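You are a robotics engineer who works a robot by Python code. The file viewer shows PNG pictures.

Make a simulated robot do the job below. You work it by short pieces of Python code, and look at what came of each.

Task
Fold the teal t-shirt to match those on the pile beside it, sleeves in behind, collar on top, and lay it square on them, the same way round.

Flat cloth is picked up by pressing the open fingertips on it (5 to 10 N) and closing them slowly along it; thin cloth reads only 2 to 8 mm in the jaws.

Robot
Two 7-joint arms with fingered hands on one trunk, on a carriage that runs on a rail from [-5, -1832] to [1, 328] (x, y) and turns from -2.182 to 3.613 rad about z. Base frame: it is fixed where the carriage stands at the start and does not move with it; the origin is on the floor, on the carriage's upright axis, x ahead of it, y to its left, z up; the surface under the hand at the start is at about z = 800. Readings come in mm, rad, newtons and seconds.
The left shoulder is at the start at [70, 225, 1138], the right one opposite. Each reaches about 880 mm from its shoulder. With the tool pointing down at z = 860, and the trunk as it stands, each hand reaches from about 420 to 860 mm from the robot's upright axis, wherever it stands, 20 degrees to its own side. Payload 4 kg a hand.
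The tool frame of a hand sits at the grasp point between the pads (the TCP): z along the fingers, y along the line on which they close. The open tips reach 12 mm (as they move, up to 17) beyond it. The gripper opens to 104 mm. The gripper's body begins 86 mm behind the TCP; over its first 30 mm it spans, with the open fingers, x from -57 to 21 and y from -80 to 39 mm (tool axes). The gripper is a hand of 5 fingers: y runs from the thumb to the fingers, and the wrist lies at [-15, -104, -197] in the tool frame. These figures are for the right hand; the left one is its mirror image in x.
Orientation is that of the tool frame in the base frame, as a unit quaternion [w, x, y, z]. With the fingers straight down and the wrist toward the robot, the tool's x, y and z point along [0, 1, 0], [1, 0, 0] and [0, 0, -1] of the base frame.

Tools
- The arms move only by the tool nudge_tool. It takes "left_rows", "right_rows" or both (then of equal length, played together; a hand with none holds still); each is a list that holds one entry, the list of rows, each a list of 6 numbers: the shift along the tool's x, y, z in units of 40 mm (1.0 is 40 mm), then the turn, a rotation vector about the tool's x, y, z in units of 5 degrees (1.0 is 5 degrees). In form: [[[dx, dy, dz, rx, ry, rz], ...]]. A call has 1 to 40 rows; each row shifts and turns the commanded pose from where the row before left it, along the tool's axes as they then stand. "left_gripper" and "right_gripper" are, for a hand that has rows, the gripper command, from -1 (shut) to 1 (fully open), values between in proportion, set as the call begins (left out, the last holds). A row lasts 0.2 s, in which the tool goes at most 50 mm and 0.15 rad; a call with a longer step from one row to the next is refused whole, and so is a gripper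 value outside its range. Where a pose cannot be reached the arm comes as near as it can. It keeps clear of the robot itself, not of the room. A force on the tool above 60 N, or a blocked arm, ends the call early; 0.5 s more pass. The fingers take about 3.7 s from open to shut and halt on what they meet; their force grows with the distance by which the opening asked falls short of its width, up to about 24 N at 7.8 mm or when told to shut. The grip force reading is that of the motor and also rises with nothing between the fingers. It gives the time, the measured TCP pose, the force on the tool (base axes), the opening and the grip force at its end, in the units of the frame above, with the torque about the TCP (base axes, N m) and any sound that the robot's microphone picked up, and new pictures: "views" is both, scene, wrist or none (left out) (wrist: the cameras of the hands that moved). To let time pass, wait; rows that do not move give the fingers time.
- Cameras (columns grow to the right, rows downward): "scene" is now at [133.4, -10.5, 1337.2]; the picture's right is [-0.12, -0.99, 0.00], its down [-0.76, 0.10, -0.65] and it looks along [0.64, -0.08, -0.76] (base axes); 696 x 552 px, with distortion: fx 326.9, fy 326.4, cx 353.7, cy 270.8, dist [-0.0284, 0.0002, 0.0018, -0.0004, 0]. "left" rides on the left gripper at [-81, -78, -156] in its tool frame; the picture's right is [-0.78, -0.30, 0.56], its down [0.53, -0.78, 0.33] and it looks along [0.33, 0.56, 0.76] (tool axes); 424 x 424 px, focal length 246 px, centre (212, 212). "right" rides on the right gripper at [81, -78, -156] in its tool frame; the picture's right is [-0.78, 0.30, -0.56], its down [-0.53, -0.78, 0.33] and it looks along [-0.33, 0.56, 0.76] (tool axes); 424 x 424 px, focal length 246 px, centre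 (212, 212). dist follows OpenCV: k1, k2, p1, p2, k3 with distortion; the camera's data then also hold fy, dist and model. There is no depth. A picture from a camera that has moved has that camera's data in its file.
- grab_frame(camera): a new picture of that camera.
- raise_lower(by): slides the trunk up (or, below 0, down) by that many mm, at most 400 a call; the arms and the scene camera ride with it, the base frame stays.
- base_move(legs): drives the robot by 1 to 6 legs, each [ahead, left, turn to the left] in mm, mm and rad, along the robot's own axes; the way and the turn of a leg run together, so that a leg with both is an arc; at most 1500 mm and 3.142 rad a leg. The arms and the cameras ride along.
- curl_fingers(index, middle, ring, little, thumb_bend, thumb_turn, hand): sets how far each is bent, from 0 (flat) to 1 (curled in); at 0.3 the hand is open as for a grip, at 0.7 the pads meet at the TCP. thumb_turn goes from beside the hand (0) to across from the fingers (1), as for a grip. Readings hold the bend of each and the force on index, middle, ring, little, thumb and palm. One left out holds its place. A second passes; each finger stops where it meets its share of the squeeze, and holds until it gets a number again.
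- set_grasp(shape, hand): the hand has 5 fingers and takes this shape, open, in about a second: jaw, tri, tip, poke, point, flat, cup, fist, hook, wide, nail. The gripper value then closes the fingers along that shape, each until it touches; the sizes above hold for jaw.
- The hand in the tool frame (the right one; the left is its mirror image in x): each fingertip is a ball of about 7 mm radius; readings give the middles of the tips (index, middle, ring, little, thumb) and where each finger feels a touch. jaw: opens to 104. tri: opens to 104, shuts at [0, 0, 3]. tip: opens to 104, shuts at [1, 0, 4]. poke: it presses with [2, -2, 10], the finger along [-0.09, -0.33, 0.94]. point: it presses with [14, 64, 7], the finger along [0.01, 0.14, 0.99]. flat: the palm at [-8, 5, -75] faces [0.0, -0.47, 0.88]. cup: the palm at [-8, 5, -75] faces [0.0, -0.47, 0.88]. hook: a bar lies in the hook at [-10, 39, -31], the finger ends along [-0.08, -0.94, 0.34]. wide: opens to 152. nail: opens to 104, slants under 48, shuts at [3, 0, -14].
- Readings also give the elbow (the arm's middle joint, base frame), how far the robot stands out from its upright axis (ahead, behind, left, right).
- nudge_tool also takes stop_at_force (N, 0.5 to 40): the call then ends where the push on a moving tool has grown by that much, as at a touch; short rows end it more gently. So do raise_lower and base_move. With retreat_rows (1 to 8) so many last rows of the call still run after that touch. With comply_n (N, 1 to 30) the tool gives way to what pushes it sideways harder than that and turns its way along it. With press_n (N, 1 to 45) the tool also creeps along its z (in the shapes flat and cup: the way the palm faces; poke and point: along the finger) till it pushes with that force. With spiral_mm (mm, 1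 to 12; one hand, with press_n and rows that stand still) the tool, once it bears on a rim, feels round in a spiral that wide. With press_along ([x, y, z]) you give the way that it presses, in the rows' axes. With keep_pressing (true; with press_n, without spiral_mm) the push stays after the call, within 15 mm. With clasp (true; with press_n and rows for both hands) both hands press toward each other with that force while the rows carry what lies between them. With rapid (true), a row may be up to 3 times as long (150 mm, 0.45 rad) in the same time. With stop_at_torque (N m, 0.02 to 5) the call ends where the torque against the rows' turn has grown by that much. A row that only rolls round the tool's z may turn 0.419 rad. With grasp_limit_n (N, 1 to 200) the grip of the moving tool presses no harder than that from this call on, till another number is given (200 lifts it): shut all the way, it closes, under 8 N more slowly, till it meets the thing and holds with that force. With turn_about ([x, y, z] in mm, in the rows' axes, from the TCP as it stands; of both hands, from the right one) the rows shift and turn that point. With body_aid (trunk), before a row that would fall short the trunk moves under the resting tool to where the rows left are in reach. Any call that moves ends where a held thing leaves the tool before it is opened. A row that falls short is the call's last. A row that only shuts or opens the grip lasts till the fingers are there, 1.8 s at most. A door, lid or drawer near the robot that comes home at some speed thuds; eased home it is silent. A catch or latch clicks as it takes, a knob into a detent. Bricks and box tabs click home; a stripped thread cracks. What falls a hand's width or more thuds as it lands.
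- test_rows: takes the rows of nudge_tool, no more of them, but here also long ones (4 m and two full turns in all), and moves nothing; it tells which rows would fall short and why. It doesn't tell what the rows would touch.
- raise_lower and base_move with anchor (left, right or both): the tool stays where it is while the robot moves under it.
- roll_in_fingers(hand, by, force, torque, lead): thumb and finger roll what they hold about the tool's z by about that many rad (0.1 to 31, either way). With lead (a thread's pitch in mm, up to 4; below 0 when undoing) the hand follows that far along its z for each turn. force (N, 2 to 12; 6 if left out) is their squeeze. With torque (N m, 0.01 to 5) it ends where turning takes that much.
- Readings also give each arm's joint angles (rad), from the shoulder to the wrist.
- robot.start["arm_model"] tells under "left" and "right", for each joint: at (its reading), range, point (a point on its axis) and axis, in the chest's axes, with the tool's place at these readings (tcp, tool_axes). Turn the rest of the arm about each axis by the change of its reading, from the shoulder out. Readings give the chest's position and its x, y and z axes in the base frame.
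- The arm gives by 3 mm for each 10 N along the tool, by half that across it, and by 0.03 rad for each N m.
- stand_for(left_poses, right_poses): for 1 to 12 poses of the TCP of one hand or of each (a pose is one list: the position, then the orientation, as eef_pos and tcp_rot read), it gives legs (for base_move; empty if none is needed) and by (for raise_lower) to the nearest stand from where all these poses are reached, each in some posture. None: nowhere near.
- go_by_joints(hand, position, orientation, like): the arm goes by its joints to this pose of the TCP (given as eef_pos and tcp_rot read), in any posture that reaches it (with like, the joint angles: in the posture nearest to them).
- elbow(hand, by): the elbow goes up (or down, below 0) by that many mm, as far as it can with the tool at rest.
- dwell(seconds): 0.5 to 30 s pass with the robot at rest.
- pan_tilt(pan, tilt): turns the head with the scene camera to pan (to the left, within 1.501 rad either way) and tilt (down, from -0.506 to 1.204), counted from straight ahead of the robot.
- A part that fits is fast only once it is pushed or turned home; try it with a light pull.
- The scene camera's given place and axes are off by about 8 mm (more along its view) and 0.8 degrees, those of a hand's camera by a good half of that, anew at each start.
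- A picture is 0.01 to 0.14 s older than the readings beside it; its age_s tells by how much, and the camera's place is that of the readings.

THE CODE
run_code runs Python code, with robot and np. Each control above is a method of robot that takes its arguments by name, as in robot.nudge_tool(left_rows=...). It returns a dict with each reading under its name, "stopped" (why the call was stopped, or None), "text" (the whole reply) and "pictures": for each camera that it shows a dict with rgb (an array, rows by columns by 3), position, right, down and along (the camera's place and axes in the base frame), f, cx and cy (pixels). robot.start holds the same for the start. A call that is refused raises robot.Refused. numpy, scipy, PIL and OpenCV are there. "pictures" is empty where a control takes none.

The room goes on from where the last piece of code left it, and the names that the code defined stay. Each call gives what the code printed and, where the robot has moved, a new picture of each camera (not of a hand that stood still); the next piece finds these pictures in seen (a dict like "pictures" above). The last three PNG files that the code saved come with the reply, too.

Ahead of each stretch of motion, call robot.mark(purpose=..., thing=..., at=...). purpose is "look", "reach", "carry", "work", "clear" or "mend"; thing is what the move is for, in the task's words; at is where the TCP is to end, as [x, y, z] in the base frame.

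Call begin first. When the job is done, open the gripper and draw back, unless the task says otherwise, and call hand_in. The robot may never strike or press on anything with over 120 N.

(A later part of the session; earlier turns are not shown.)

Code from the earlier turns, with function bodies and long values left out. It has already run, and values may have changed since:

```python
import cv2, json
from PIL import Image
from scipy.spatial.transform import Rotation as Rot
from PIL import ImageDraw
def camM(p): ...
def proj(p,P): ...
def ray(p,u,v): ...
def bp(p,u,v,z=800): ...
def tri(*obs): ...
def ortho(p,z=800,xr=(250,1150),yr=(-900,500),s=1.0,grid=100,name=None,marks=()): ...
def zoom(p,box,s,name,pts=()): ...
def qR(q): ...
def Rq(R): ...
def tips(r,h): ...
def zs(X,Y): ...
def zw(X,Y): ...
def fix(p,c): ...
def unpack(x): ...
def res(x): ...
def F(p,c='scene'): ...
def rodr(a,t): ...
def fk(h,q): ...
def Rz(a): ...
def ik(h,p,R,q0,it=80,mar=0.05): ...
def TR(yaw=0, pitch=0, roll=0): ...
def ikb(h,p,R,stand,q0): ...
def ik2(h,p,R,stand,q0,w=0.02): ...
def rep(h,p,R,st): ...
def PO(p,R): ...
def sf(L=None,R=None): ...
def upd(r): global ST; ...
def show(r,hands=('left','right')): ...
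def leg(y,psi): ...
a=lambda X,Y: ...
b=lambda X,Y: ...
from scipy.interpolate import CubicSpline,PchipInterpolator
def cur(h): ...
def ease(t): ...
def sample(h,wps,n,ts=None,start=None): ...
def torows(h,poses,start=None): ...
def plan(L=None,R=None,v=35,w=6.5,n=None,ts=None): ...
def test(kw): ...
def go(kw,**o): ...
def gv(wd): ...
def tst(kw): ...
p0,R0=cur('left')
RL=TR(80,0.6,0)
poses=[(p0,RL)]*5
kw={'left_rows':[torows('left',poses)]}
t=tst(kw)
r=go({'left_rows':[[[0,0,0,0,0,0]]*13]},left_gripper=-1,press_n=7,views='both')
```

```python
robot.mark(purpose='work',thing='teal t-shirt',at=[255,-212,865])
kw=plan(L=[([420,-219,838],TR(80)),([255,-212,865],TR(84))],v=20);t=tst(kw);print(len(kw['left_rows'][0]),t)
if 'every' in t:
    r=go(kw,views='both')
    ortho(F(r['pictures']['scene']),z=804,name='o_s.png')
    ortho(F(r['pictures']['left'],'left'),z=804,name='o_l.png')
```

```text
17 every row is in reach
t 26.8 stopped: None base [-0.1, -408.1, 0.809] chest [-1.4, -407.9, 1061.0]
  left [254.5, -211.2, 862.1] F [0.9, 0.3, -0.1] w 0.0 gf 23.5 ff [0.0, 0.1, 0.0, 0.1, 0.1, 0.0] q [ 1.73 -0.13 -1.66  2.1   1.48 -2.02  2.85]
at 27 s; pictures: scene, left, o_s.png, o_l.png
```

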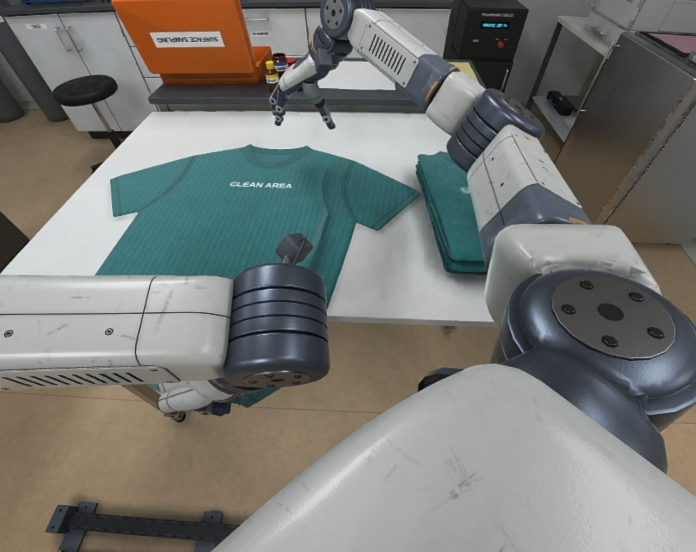

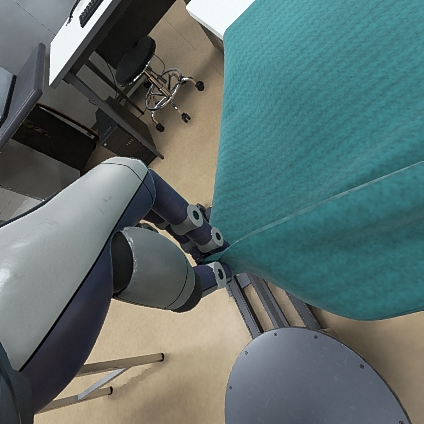

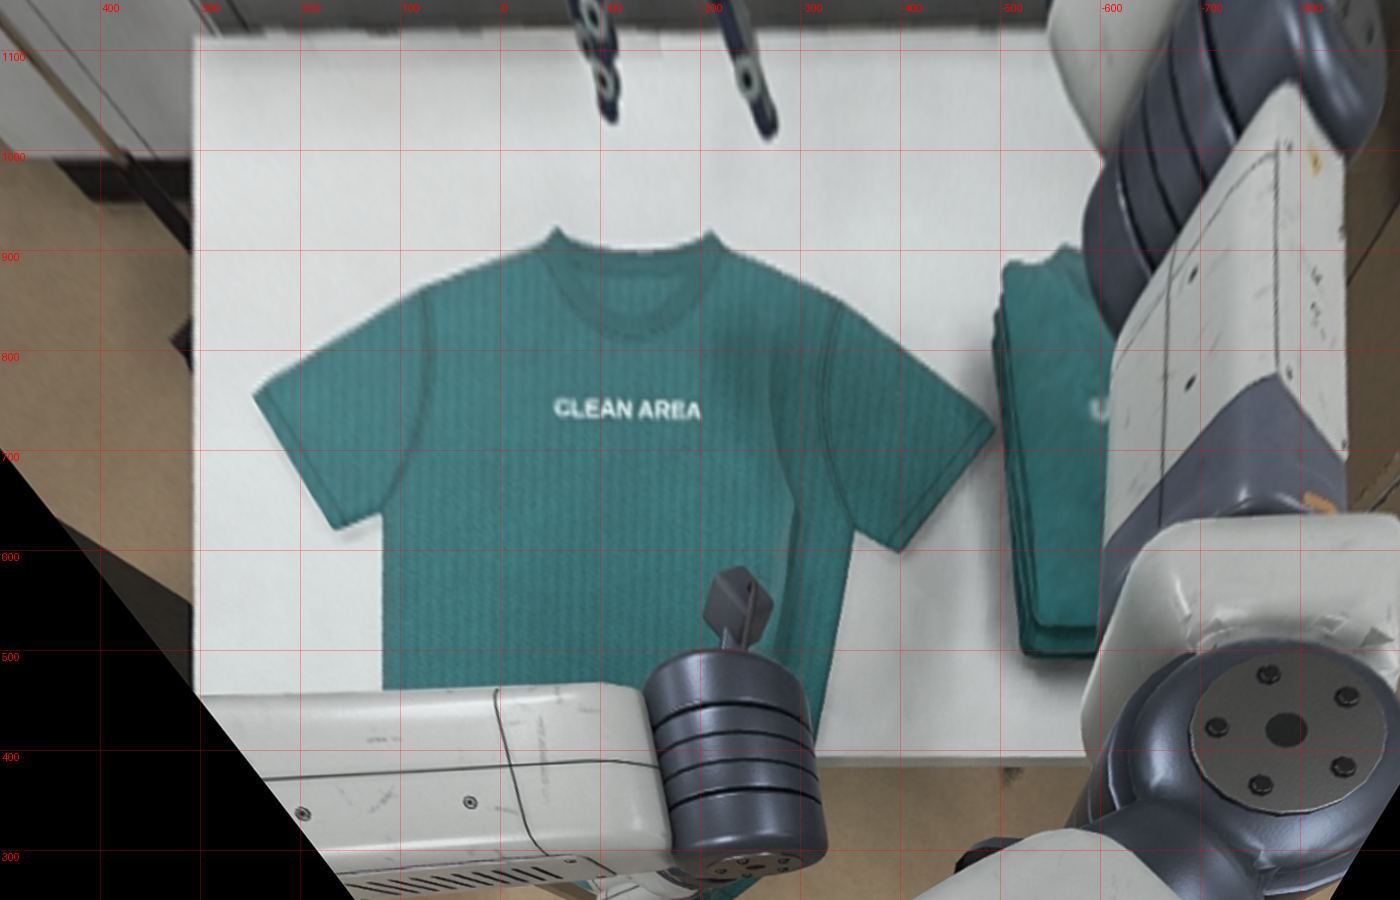

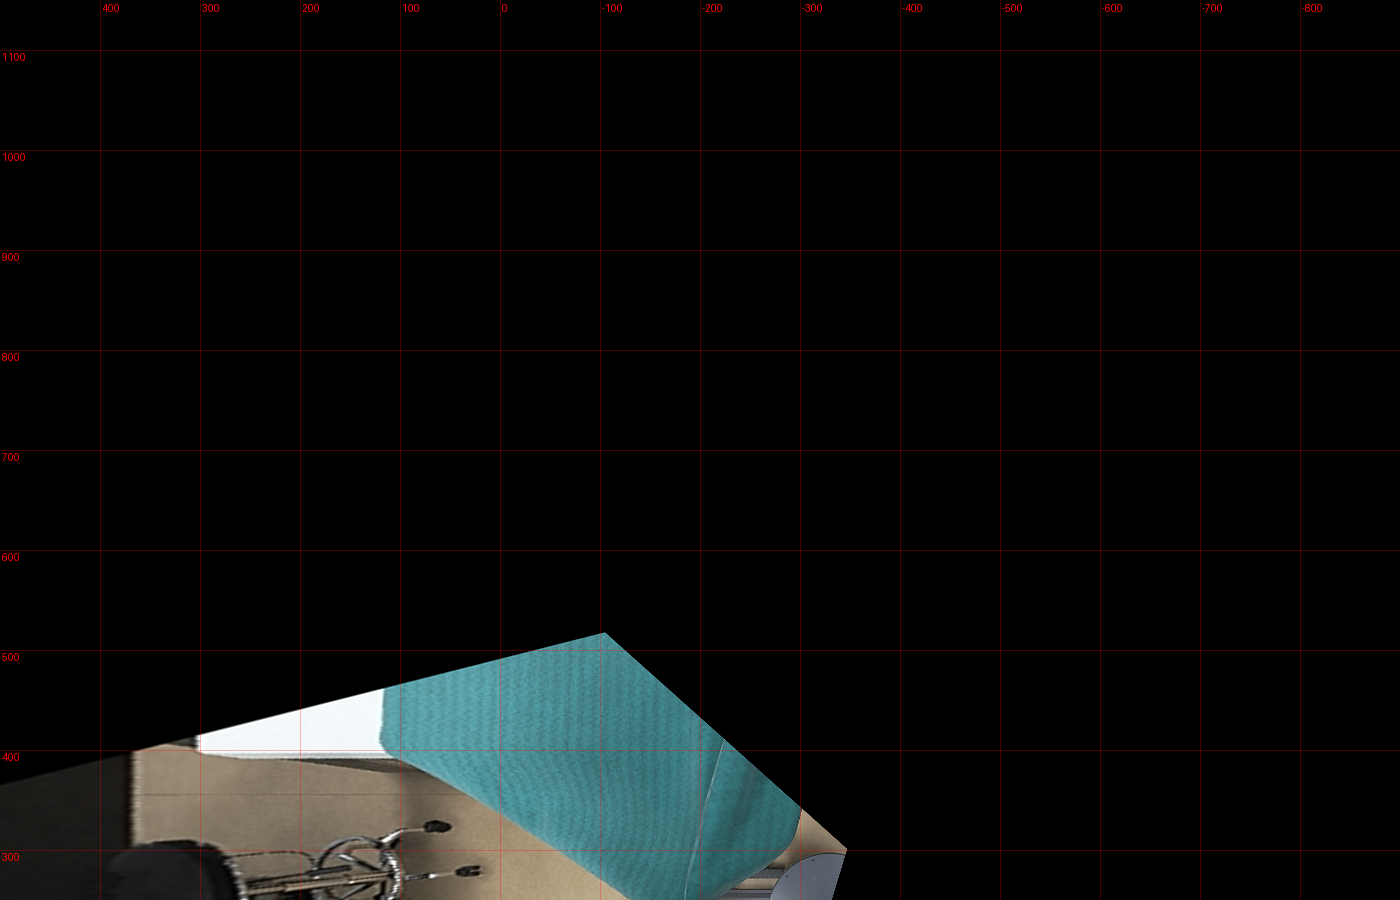

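```python
TIPR=np.array([[6.1,35.3,3.8],[-11,36.2,3.8],[-27,36.6,-.1],[-41.4,35.6,-10.8],[.3,-36.8,3.0]])
for yaw,pitch,roll in [(84,0,0),(84,0,-4),(82,0,-6),(80,0,-8)]:
    R1=TR(yaw,pitch,roll)
    print((yaw,pitch,roll),tst(plan(R=[([850,-269,840],R1),([852,-269,803],R1)],v=20))[:100],(TIPR@R1.T)[:,2].round(1),rep('right',[852,-269,806],R1,(-408,46.3,1061)))
```

```text
(84, 0, 0) every row is in reach [-3.8 -3.8  0.1 10.8 -3. ] R e1/0.00 q[ 1.4  0.6 -0.6  0.2  1.3 -1.3 -1.3] sw661 el[ 543. -446. 1026.] wr_r855
(84, 0, -4) every row is in reach [-4.2 -3.   2.  13.7 -3. ] R e0/0.00 q[ 1.2  0.8 -0.7  0.5  1.5 -1.3 -1.1] sw649 el[ 544. -491.  995.] wr_r843
(82, 0, -6) every row is in reach [-4.4 -2.6  2.9 15.1 -3. ] R e0/0.00 q[ 1.2  0.8 -0.8  0.6  1.5 -1.2 -1. ] sw639 el[ 543. -510.  986.] wr_r833
(80, 0, -8) every row is in reach [-4.6 -2.2  3.9 16.5 -3. ] R e0/0.00 q[ 1.2  0.9 -0.8  0.7  1.5 -1.2 -1. ] sw630 el[ 542. -525.  980.] wr_r822
at 27 s; pictures: scene
```

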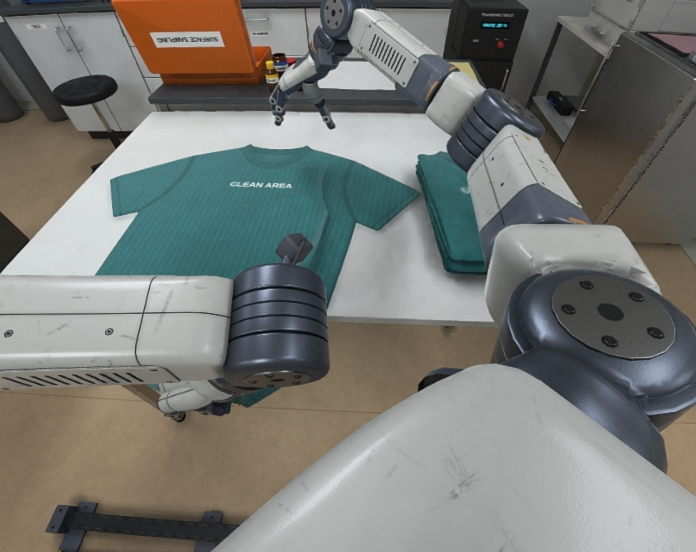

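```python
robot.mark(purpose='reach',thing='teal t-shirt, shoulder',at=[850,-269,813])
RR=TR(83,0.8,-3)
kw=plan(R=[([848,-268,850],RR)],v=22)
r=go(kw,right_gripper=gv(58),views='both')
print(tips(r,'right').round(1),r['right_elbow'])
mk=list(tips(r,'right'))
ortho(F(r['pictures']['right'],'right'),z=804,xr=(680,980),yr=(-450,0),s=2.5,grid=50,name='o_r.png',marks=mk)
ortho(F(r['pictures']['scene']),z=804,xr=(680,980),yr=(-450,0),s=2.5,grid=50,name='o_s.png',marks=mk)
```

```text
t 29.0 stopped: None base [-0.1, -408.1, 0.809] chest [-1.5, -407.8, 1061.0]
  right [847.4, -267.3, 850.1] F [-0.1, -0.4, 0.9] w 58.2 gf 0.1 ff [0.0, 0.1, 0.1, 0.0, 0.0, 0.0] q [ 1.34  0.83 -0.93  0.57  1.62 -1.28 -1.04]
[[ 845.9 -229.9  846.7]
 [ 862.2 -232.8  846.7]
 [ 878.6 -234.   852.1]
 [ 892.4 -234.1  864.8]
 [ 843.2 -304.2  847.3]] [548.0, -505.0, 1018.0]
at 29 s; pictures: scene, right, o_r.png, o_s.png
```

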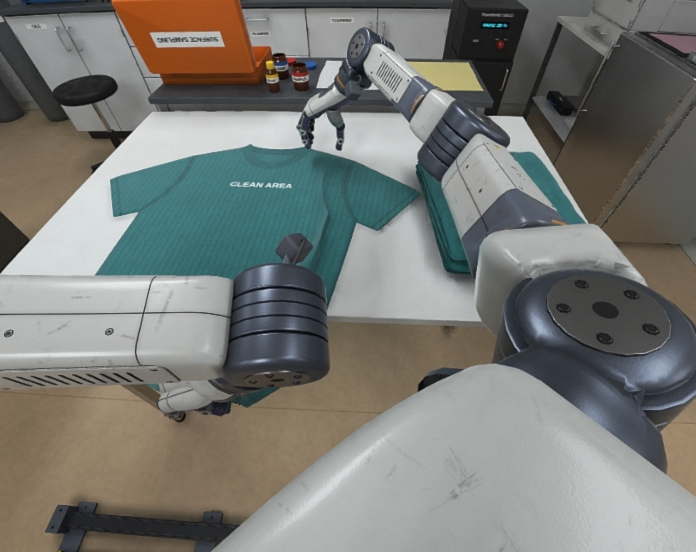

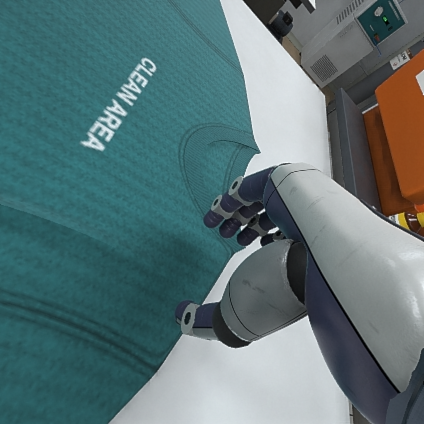

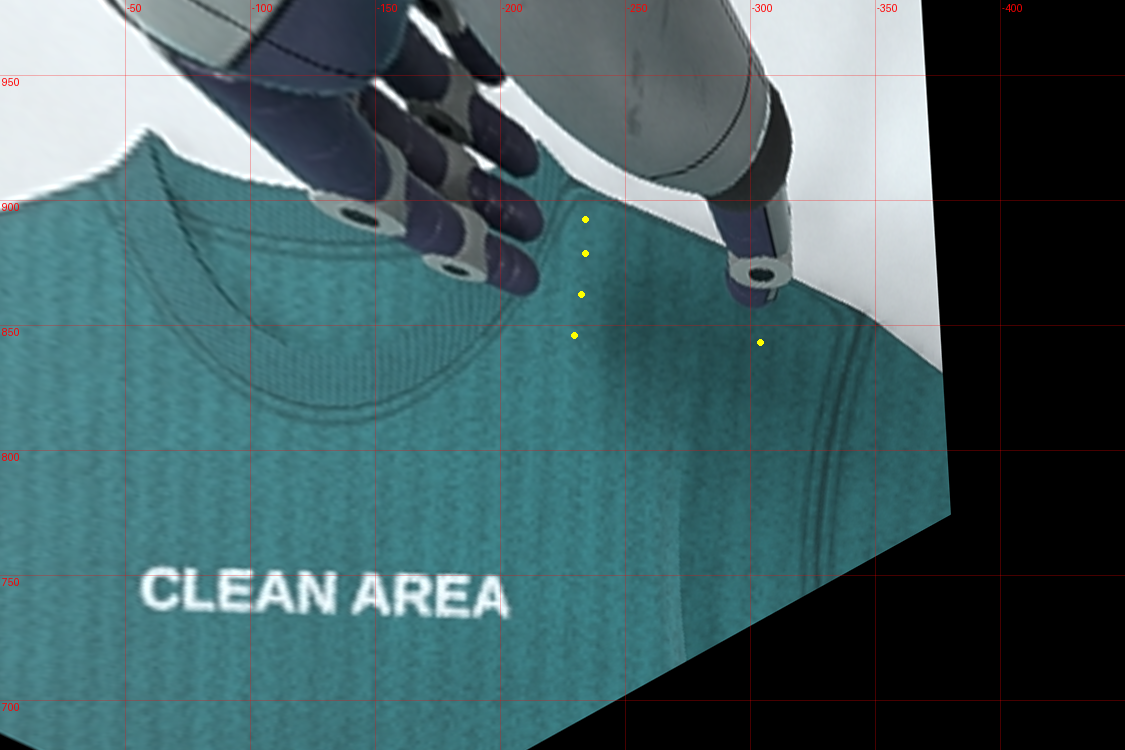

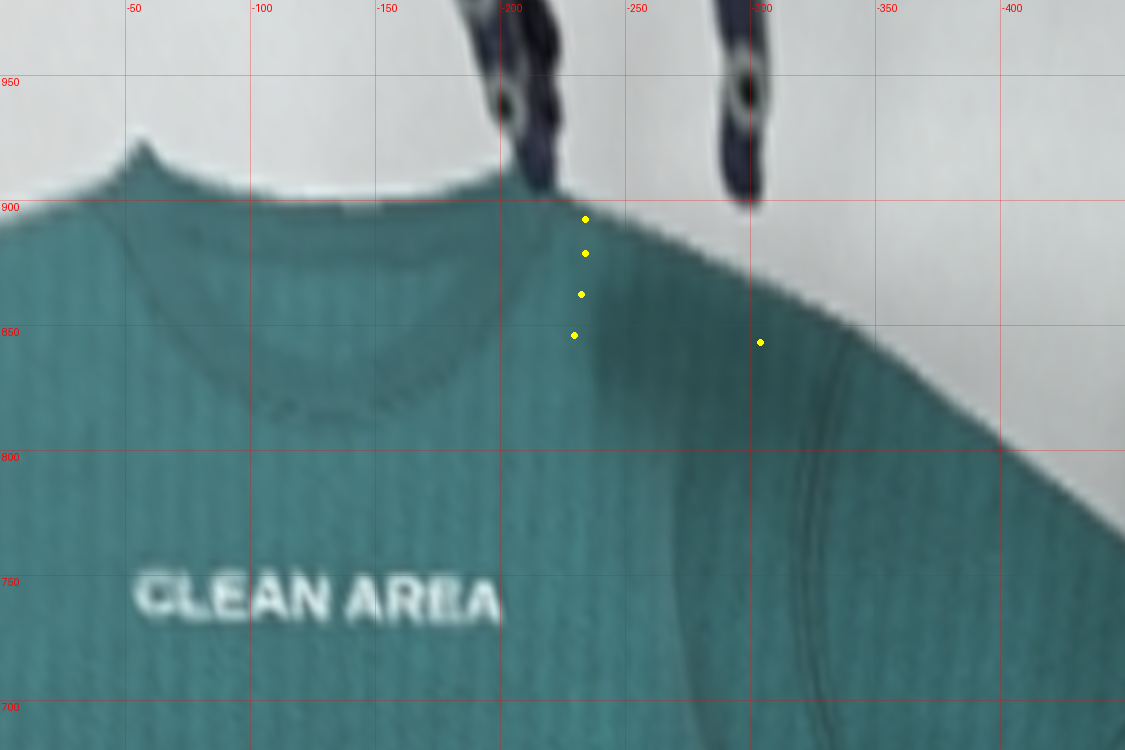

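```python
poses=[(np.array((852,-271,838.)),RR),(np.array((855,-274,826.)),RR)]+[(np.array((855,-274,z),float),RR) for z in (820,816,813,810,807,804)]
kw={'right_rows':[torows('right',poses)]};t=tst(kw);print(t)
if 'every' in t:
    r=go(kw,stop_at_force=3)
    robot.mark(purpose='work',thing='teal t-shirt, shoulder',at=[855,-274,812])
    r=go({'right_rows':[[[0,0,0,0,0,0]]*4]},press_n=7)
    print(r['right_wrist_torque'],tips(r,'right').round(1))
    tq=np.array(r['right_wrist_torque']);Fz=r['right_force'][2]
    print('centre of push (x,y)',-tq[1]/Fz*1000,tq[0]/Fz*1000)
```

```text
every row is in reach
t 31.6 stopped: stopped in row 7 (right hand): the force on the tool changed by as much as was asked; the commanded pose now lies on the row's line, as far along as the tool got base [-0.1, -408.1, 0.809] chest [-1.7, -407.9, 1061.0]
  right [855.5, -274.6, 814.0] F [0.1, -0.3, 1.2] w 58.2 gf 0.1 ff [0.0, 0.0, 0.0, 0.0, 0.0, 0.0] q [ 1.32  0.78 -0.91  0.44  1.62 -1.25 -1.15]
t 33.1 stopped: None base [-0.1, -408.1, 0.809] chest [-2.6, -408.0, 1061.1]
  right [855.6, -274.0, 813.1] F [-0.1, -0.6, 7.1] w 58.0 gf 0.1 ff [0.1, 0.0, 0.0, 0.0, 0.0, 0.0] q [ 1.32  0.77 -0.9   0.42  1.62 -1.25 -1.16]
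[-0.18, 0.03, -0.01] [[ 854.1 -236.6  809.7]
 [ 870.5 -239.5  809.8]
 [ 886.8 -240.7  815.2]
 [ 900.6 -240.8  827.9]
 [ 851.4 -310.9  810.3]]
centre of push (x,y) -4.225352112676057 -25.35211267605634
at 33 s; pictures: scene, right
```

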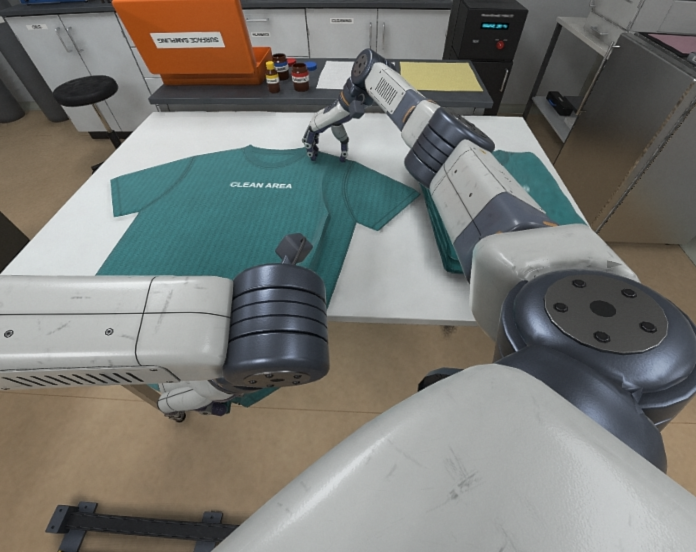

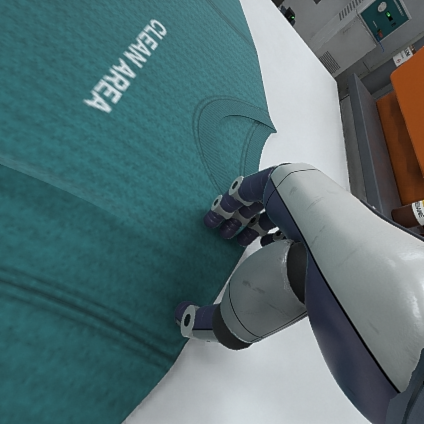

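```python
r=go({'right_rows':[[[0,0,0,0.1,0,0]]+[[0,0,0,0,0,0]]*12]},right_gripper=-1,press_n=7,views='both')
print(r['right_fingertips'],r['right_wrist_torque'],r['left_force'])
zoom(r['pictures']['right'],(90,130,330,370),4,'z1.png')
ortho(F(r['pictures']['scene']),z=804,name='o_s.png')
```

```text
t 36.4 stopped: None base [-0.1, -408.1, 0.809] chest [-2.3, -408.0, 1061.0]
  right [855.3, -274.3, 812.3] F [-0.7, -0.6, 5.6] w 0.0 gf 24.0 ff [0.0, 0.0, 0.1, 0.1, 0.1, 0.0] q [ 1.32  0.77 -0.91  0.43  1.61 -1.25 -1.16]
[[4.4, -2.2, 3.2], [-10.7, -2.4, 2.2], [-26.6, 0.6, 0.3], [-42.9, 2.0, -12.1], [1.2, -17.5, 2.0]] [-0.12, 0.04, 0.0] [0.4, 0.0, -0.1]
at 37 s; pictures: scene, right, z1.png, o_s.png
```

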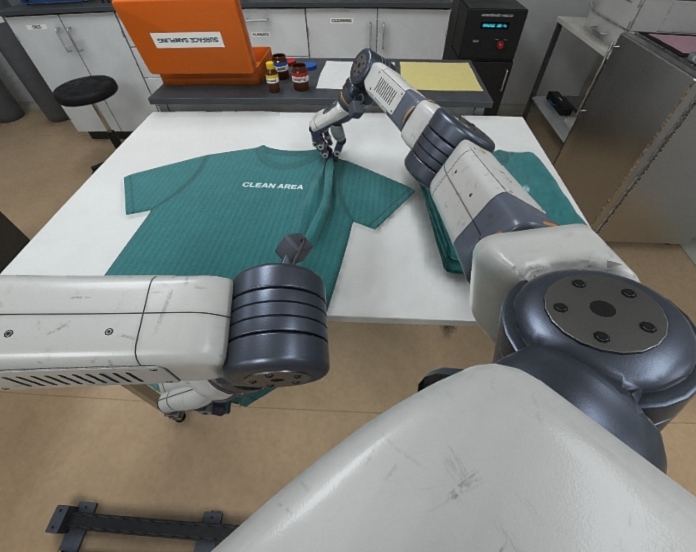

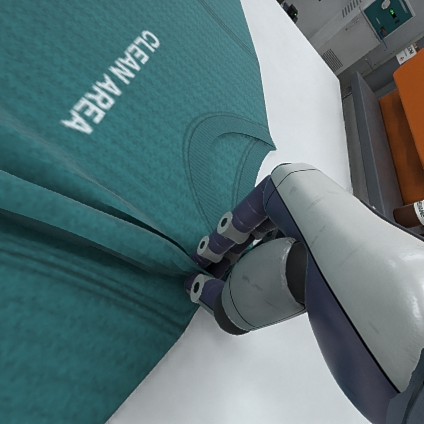

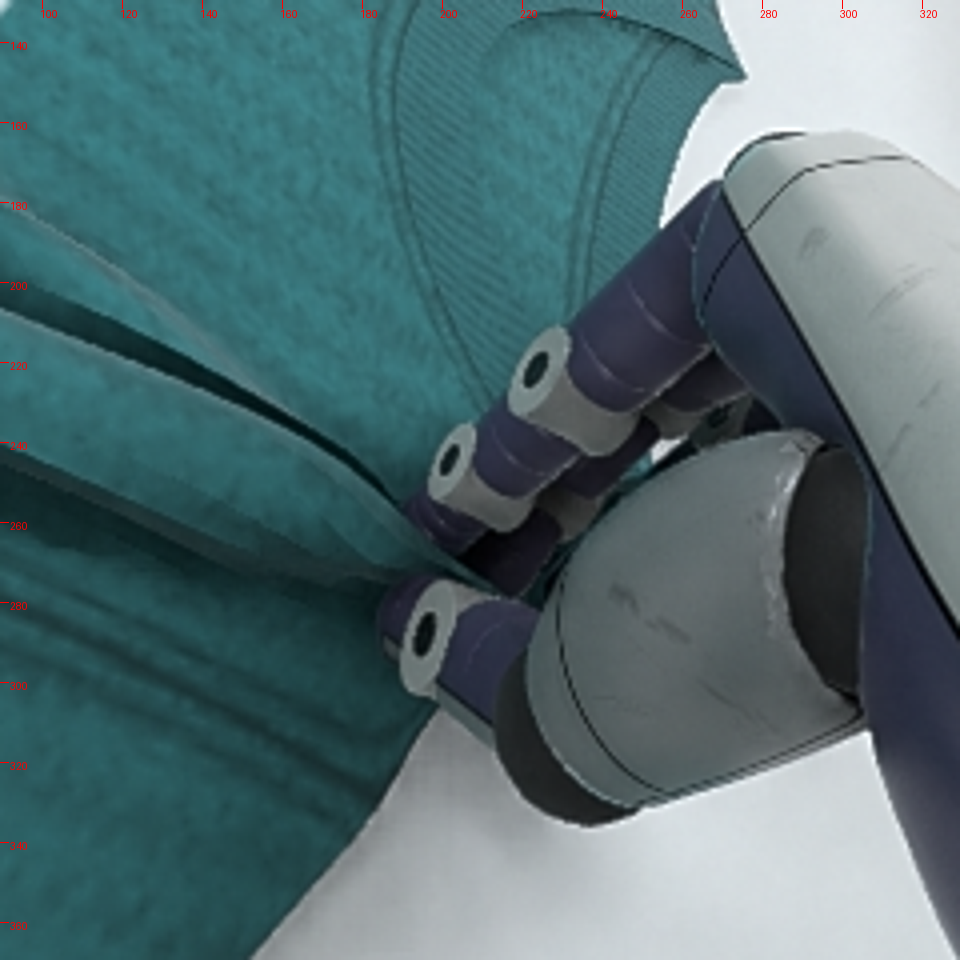

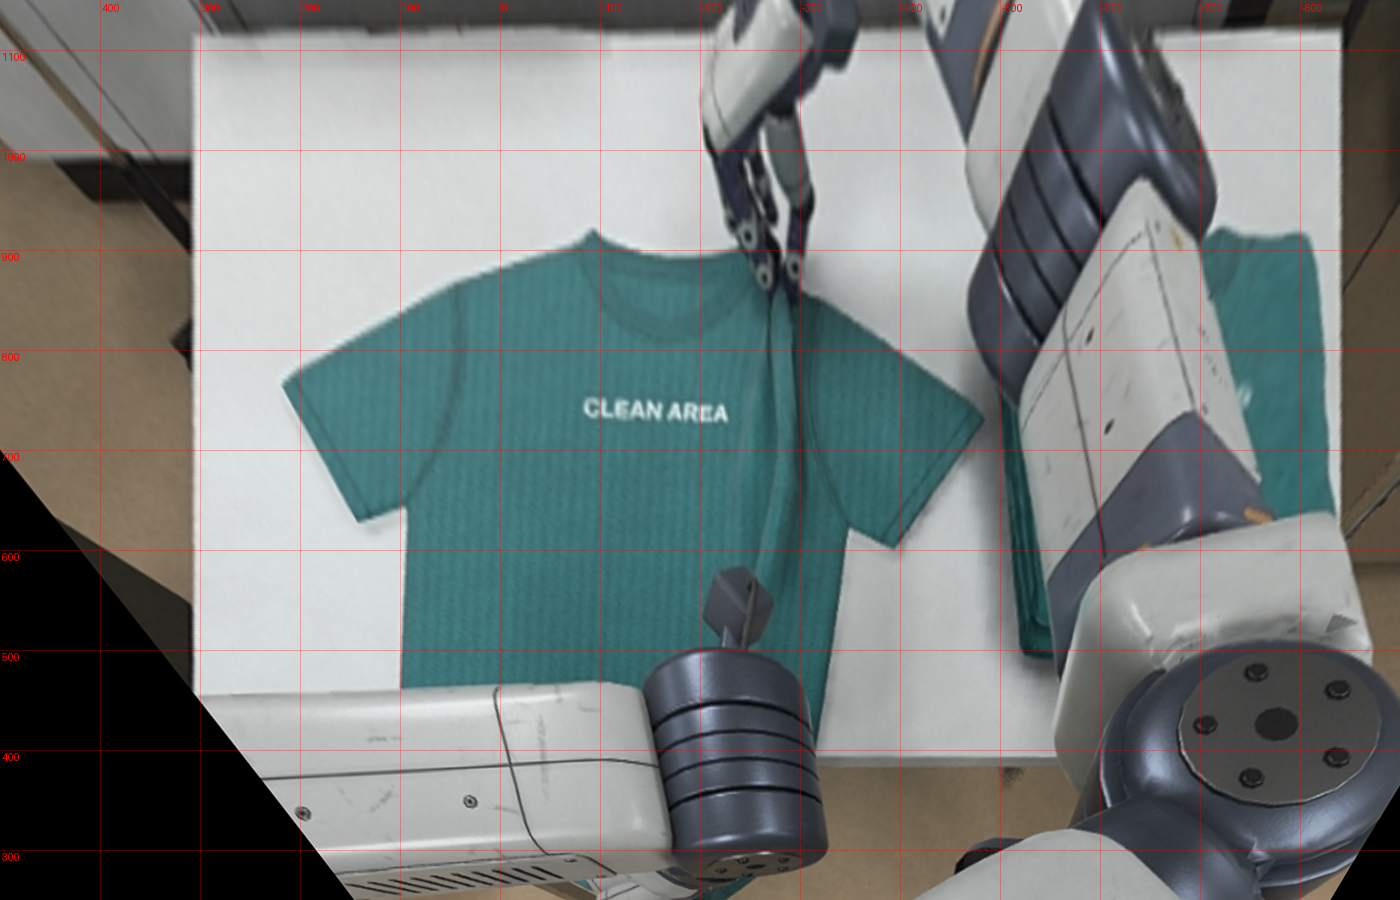

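```python
robot.mark(purpose='work',thing='teal t-shirt',at=[855,-274,1132])
r=upd(robot.raise_lower(by=320));show(r)
def pair(C,phi,pitch=0,d=605,roll=0):
    C=np.array(C,float);u=np.array([-np.sin(np.radians(phi)),np.cos(np.radians(phi)),0])
    return (C+u*d/2,TR(phi,pitch,roll)),(C-u*d/2,TR(phi,pitch,-roll))
def state():
    pl,Rl=cur('left');pr,Rr=cur('right');dv=pl-pr
    return (pl+pr)/2,np.degrees(np.arctan2(-dv[0],dv[1])),np.linalg.norm(dv)
def plan2(wps,v=35,w=6.5,n=None):
    # wps: (C,phi,pitch,d); interpolated as one rigid pair, start offsets faded out
    C0,ph0,d0=state();pl,Rl=cur('left');pr,Rr=cur('right')
    pit0=np.degrees(np.arcsin(np.clip((Rl[2,1]+Rr[2,1])/2,-1,1)))
    X=np.array([[*C0,ph0,pit0,d0]]+[[*c,ph,pi,d] for c,ph,pi,d in wps],float)
    dd=np.linalg.norm(np.diff(X,axis=0)*np.array([1,1,1,5,3,1]),axis=1)+1e-3;ts=np.r_[0,np.cumsum(dd)]/dd.sum()
    f=PchipInterpolator(ts,X);b0=pair(C0,ph0,pit0,d0)
    for k in ([n] if n else range(2,41)):
        tt=ease(np.arange(1,k+1)/k);rows={}
        for i,(h,p0,R0) in enumerate((('left',pl,Rl),('right',pr,Rr))):
            dp=p0-b0[i][0];dr=Rot.from_matrix(b0[i][1].T@R0).as_rotvec();ps=[]
            for t in tt:
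                x=f(t);p,R=pair(x[:3],x[3],x[4],x[5])[i];a=max(0,1-t/ts[1])
                ps.append((p+a*dp,R@Rot.from_rotvec(a*dr).as_matrix()))
            rows[h]=torows(h,ps)
        A=np.vstack(list(rows.values()))
        if np.linalg.norm(A[:,:3],axis=1).max()*40<=v and np.linalg.norm(A[:,3:],axis=1).max()*5<=w: break
    return {h+'_rows':[r] for h,r in rows.items()}
print(state())
Cs=np.array([-1,-408,0])+Rz(np.radians(46.3))@np.array([500,0,1345])
kwU=plan2([([500,-170,1270],74,6,604),(Cs,46.3,15,605)],v=30);print(len(kwU['left_rows'][0]),tst(kwU))
```

```text
t 41.2 stopped: None base [-0.1, -408.1, 0.809] chest [-1.0, -407.8, 1380.9]
  left [254.9, -211.0, 1181.3] F [0.7, 0.2, -0.3] w 0.0 gf 24.0 ff [0.0, 0.0, 0.1, 0.1, 0.1, 0.0] q [ 1.73 -0.13 -1.66  2.1   1.48 -2.02  2.84]
  right [856.0, -274.5, 1127.3] F [-0.6, -0.1, 0.0] w 0.0 gf 24.2 ff [0.0, 0.0, 0.0, 0.0, 0.0, 0.0] q [ 1.31  0.77 -0.88  0.43  1.59 -1.25 -1.16]
(array([ 555.45, -242.75, 1154.3 ]), np.float64(83.96965926817253), np.float64(606.8520907107431))
21 every row is in reach
at 42 s; pictures: scene, right, left
```

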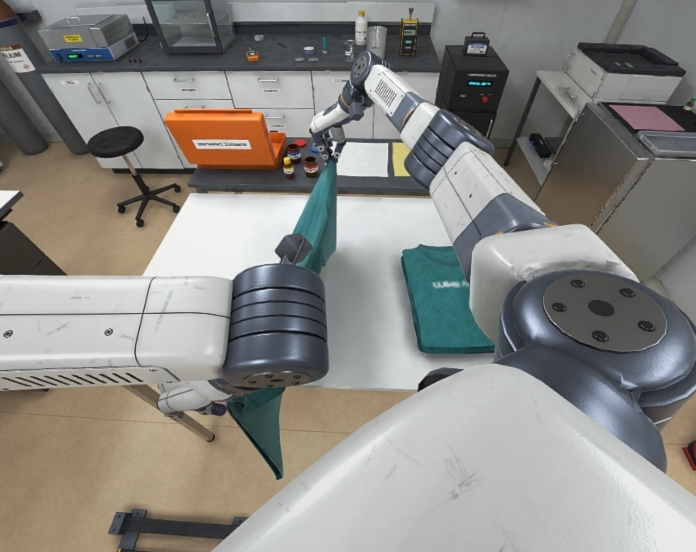

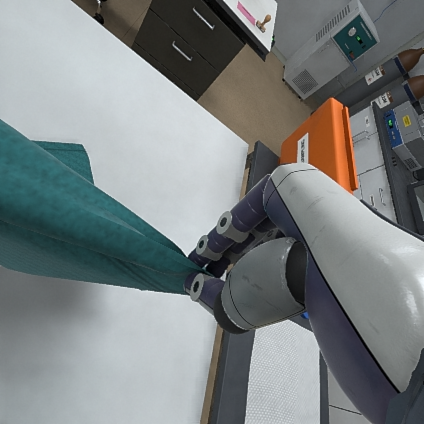

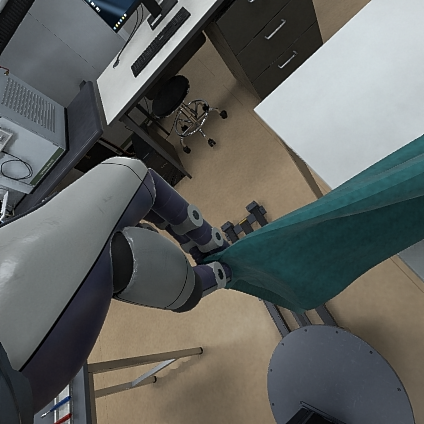

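```python
robot.mark(purpose='work',thing='teal t-shirt',at=[float(v) for v in pair(Cs,46.3,15)[1][0]])
r=go(kwU,views='none')
print(state())
```

```text
t 46.6 stopped: None base [-0.1, -408.1, 0.809] chest [-1.6, -407.6, 1381.1]
  left [125.2, 162.0, 1345.2] F [-0.5, -0.6, -0.8] w 0.0 gf 23.8 ff [0.0, 0.0, 0.0, 0.0, 0.0, 0.1] q [ 2.26  1.35 -1.85  2.26  1.2  -1.23  0.98]
  right [563.8, -254.9, 1347.8] F [0.2, -0.2, 0.1] w 0.0 gf 24.1 ff [0.1, 0.0, 0.0, 0.0, 0.0, 0.0] q [ 1.34  1.3  -0.83  2.25  1.14 -1.44  0.88]
(array([ 344.5 ,  -46.45, 1346.5 ]), np.float64(46.45301212035062), np.float64(605.1300108241203))
at 47 s; pictures: scene, right, left
```

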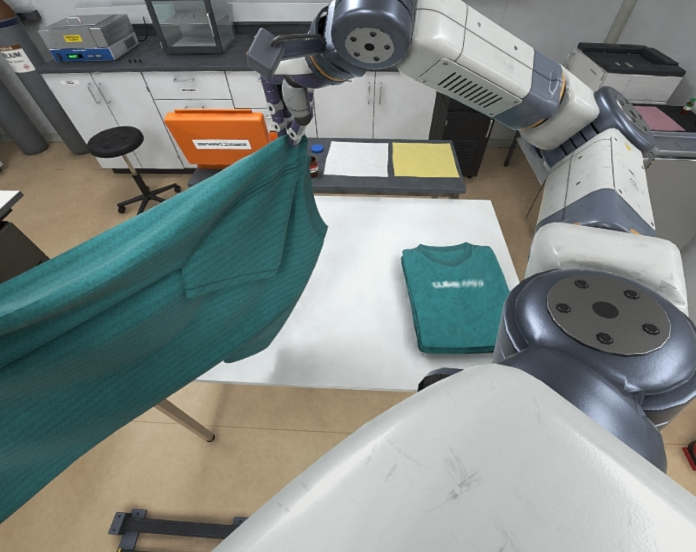

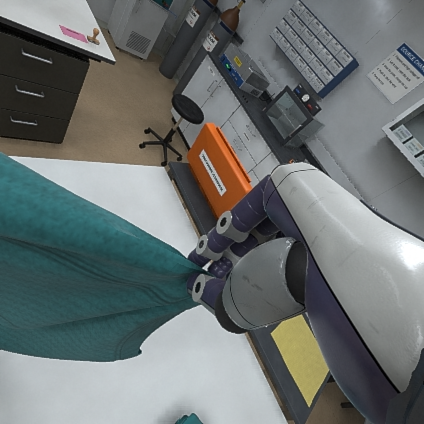

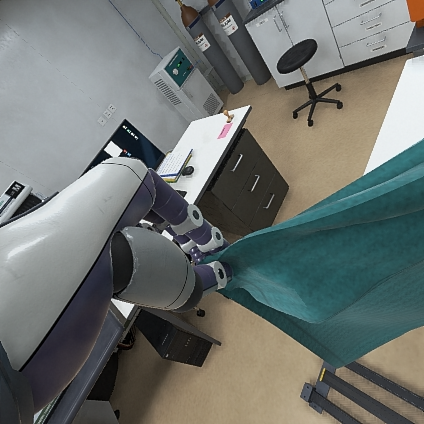

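```python
PC=seen['scene']
robot.mark(purpose='carry',thing='teal t-shirt',at=[500,-362,1347])
upd(robot.pan_tilt(pan=0.0,tilt=0.85))
r=upd(robot.base_move(legs=[leg(-60,0)]));show(r);print(state())
```

```text
t 52.1 stopped: None base [-1.4, -63.4, -0.007] chest [0.9, -60.7, 1381.0]
  left [502.8, 238.2, 1344.9] F [-0.7, -0.6, -1.0] w 0.0 gf 23.5 ff [0.0, 0.1, 0.0, 0.0, 0.0, 0.0] q [ 2.26  1.35 -1.85  2.26  1.2  -1.23  0.98]
  right [500.1, -366.7, 1347.2] F [-0.1, 0.0, 0.7] w 0.0 gf 23.9 ff [0.0, 0.0, 0.1, 0.1, 0.0, 0.0] q [ 1.34  1.3  -0.83  2.25  1.14 -1.44  0.88]
(array([ 501.45,  -64.25, 1346.05]), np.float64(-0.25574074612475445), np.float64(604.9103983235864))
at 53 s; pictures: scene, right, left
```

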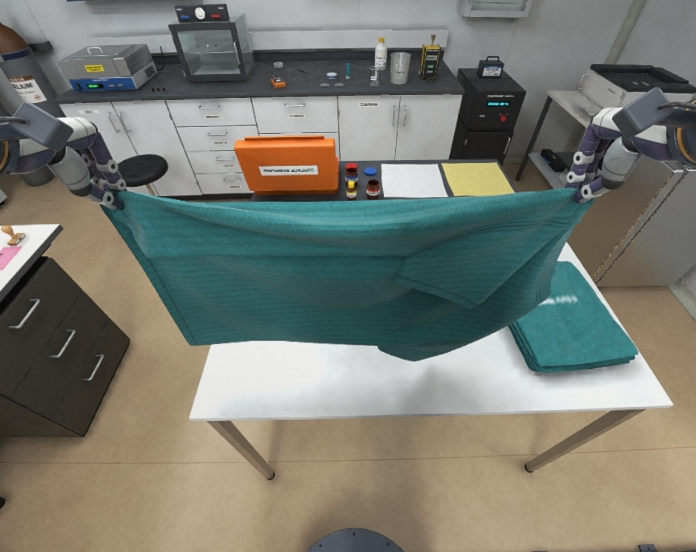

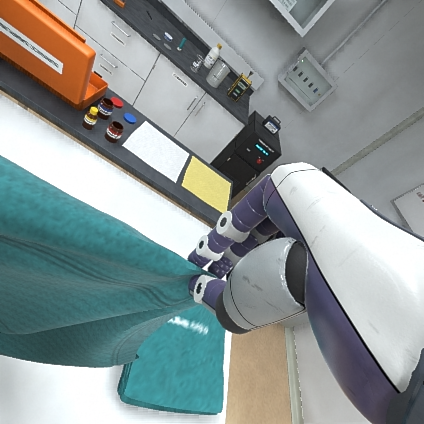

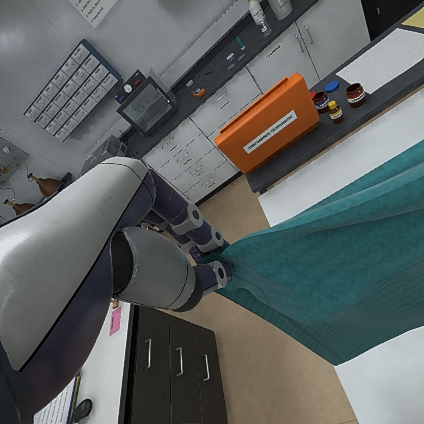

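```python
def vert(p,x,yr=(-520,360),zr=(760,1420),s=1.6,name='v.png',grid=50):
    zs_=np.arange(zr[1],zr[0],-1/s); ys=np.arange(yr[1],yr[0],-1/s);Y,Z=np.meshgrid(ys,zs_)
    uv=proj(p,np.stack([np.full(Y.size,x),Y.ravel(),Z.ravel()],1)).astype(np.float32)
    o=cv2.remap(p['rgb'],uv[:,0].reshape(Y.shape),uv[:,1].reshape(Y.shape),cv2.INTER_CUBIC)
    o=np.clip(o*1.35,0,255).astype(np.uint8)
    im=Image.fromarray(o);dr=ImageDraw.Draw(im,'RGBA')
    for z in range(zr[0]//grid*grid+grid,zr[1],grid):
        r_=(zr[1]-z)*s;dr.line([(0,r_),(im.width,r_)],fill=(255,0,0,50));dr.text((2,r_),str(z),fill=(255,0,0,255))
    for y in range(yr[0]//grid*grid+grid,yr[1],grid):
        c=(yr[1]-y)*s;dr.line([(c,0),(c,im.height)],fill=(255,0,0,50));dr.text((c,2),str(y),fill=(255,0,0,255))
    im.save(name)
PH=dict(seen)
vert(F(PH['scene']),505)
zoom(PH['scene'],(80,160,620,380),3,'z1.png')
print('hem corner',tri((F(PH['scene']),190,345),(F(PH['left'],'left'),335,365)))
print('collar tip',tri((F(PH['scene']),550,296),(F(PH['right'],'right'),136,356)))
```

```text
hem corner (array([484.563, 269.316, 981.015]), [0.6, 0.6])
collar tip (array([ 480.373, -418.006, 1133.828]), [1.9, 1.9])
at 53 s; pictures: v.png, z1.png
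```

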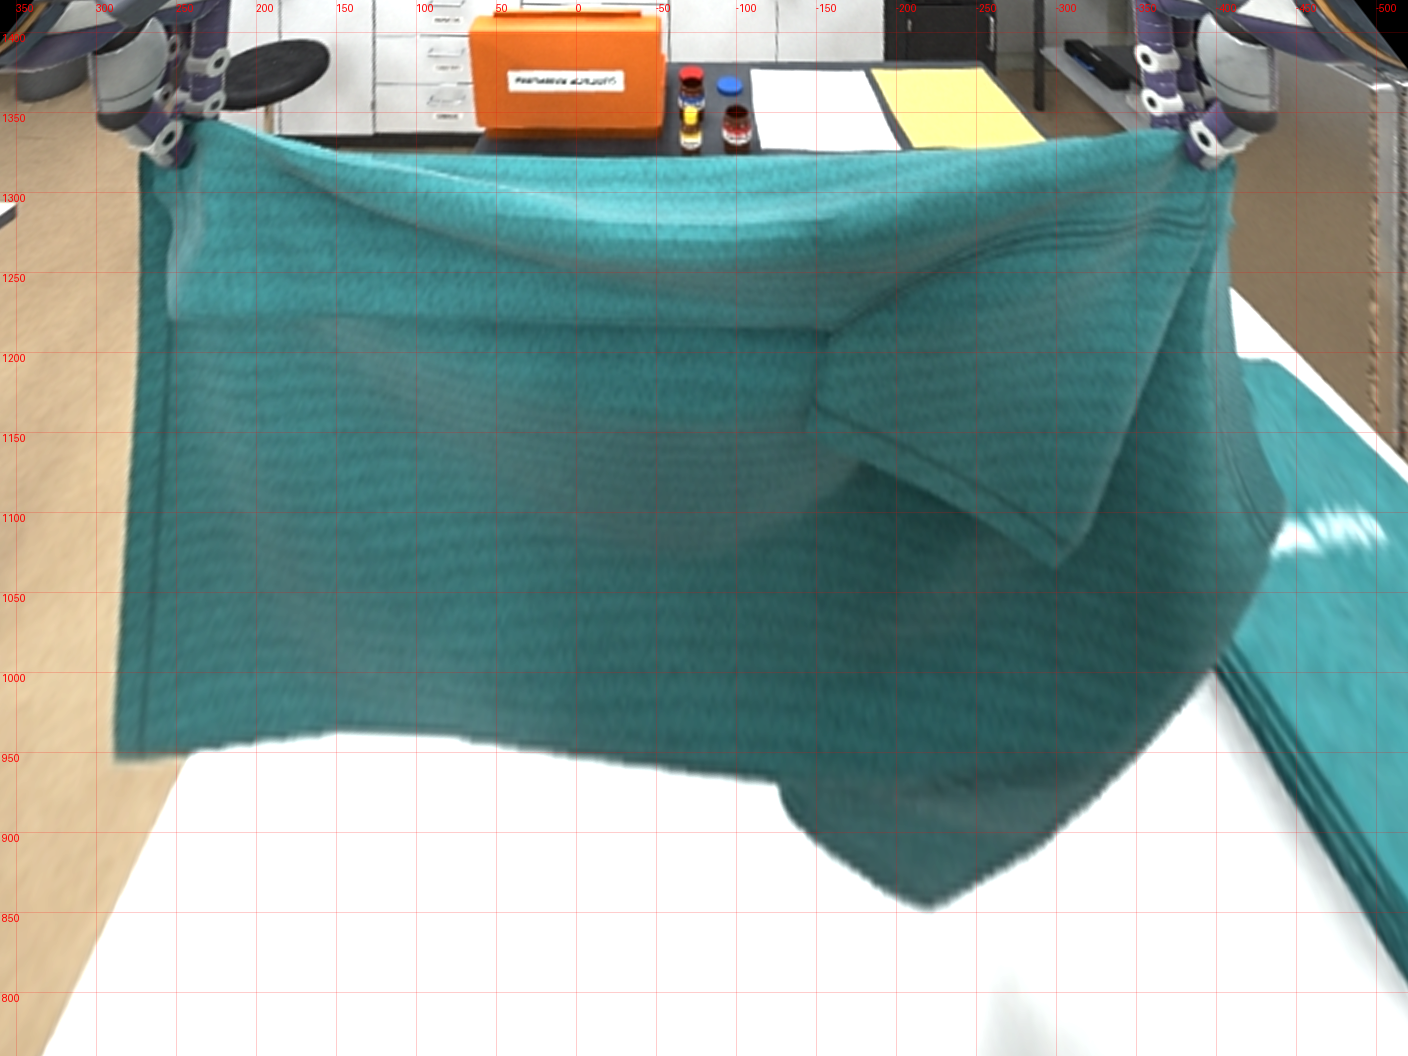

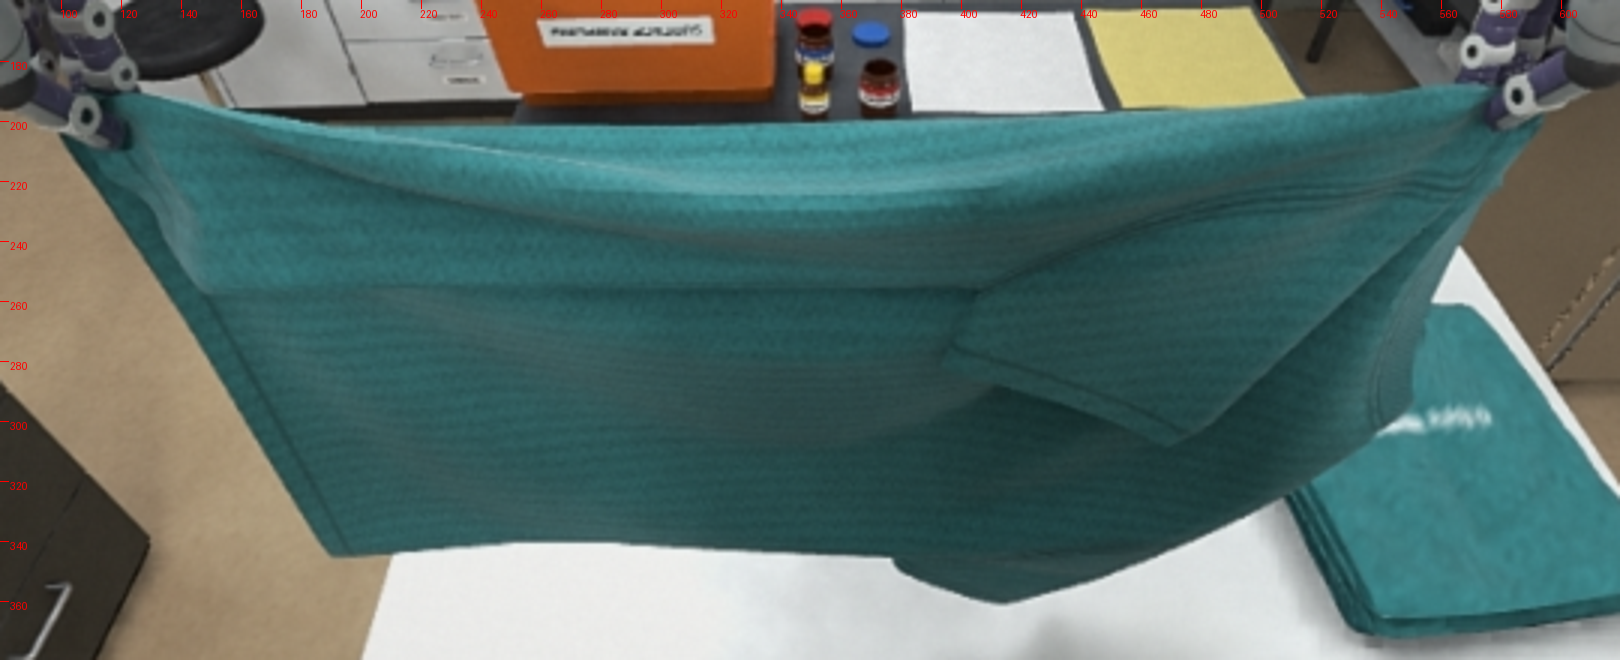

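```python
robot.mark(purpose='work',thing='teal t-shirt',at=[750,-367,1062])
kw=plan2([([462,-62,1312],0,15,609),([520,-62,1262],0,15,611),([750,-62,1062],0,15,611)],v=18);t=tst(kw);print(len(kw['left_rows'][0]),t)
if 'every' in t:
    r=go(kw,views='both');print(state())
    ortho(F(r['pictures']['scene']),z=804,xr=(330,900),yr=(-550,400),s=1.5,grid=50,name='o_s.png')
```

```text
39 every row is in reach
t 62.1 stopped: None base [-1.4, -63.3, -0.007] chest [0.3, -61.1, 1380.1]
  left [749.5, 242.5, 1062.4] F [-0.5, -1.1, -0.3] w 0.0 gf 24.3 ff [0.0, 0.1, 0.0, 0.0, 0.1, 0.0] q [ 1.56  0.74 -2.05  1.26  0.71 -0.46  1.27]
  right [749.6, -367.7, 1062.5] F [-0.2, 0.4, 0.6] w 0.0 gf 24.0 ff [0.1, 0.0, 0.0, 0.0, 0.0, 0.0] q [ 1.04  0.73 -1.13  1.25  0.65 -0.72  0.7 ]
(array([ 749.55,  -62.6 , 1062.45]), np.float64(0.009389672074756914), np.float64(610.2000163880693))
at 63 s; pictures: scene, right, left, o_s.png
```

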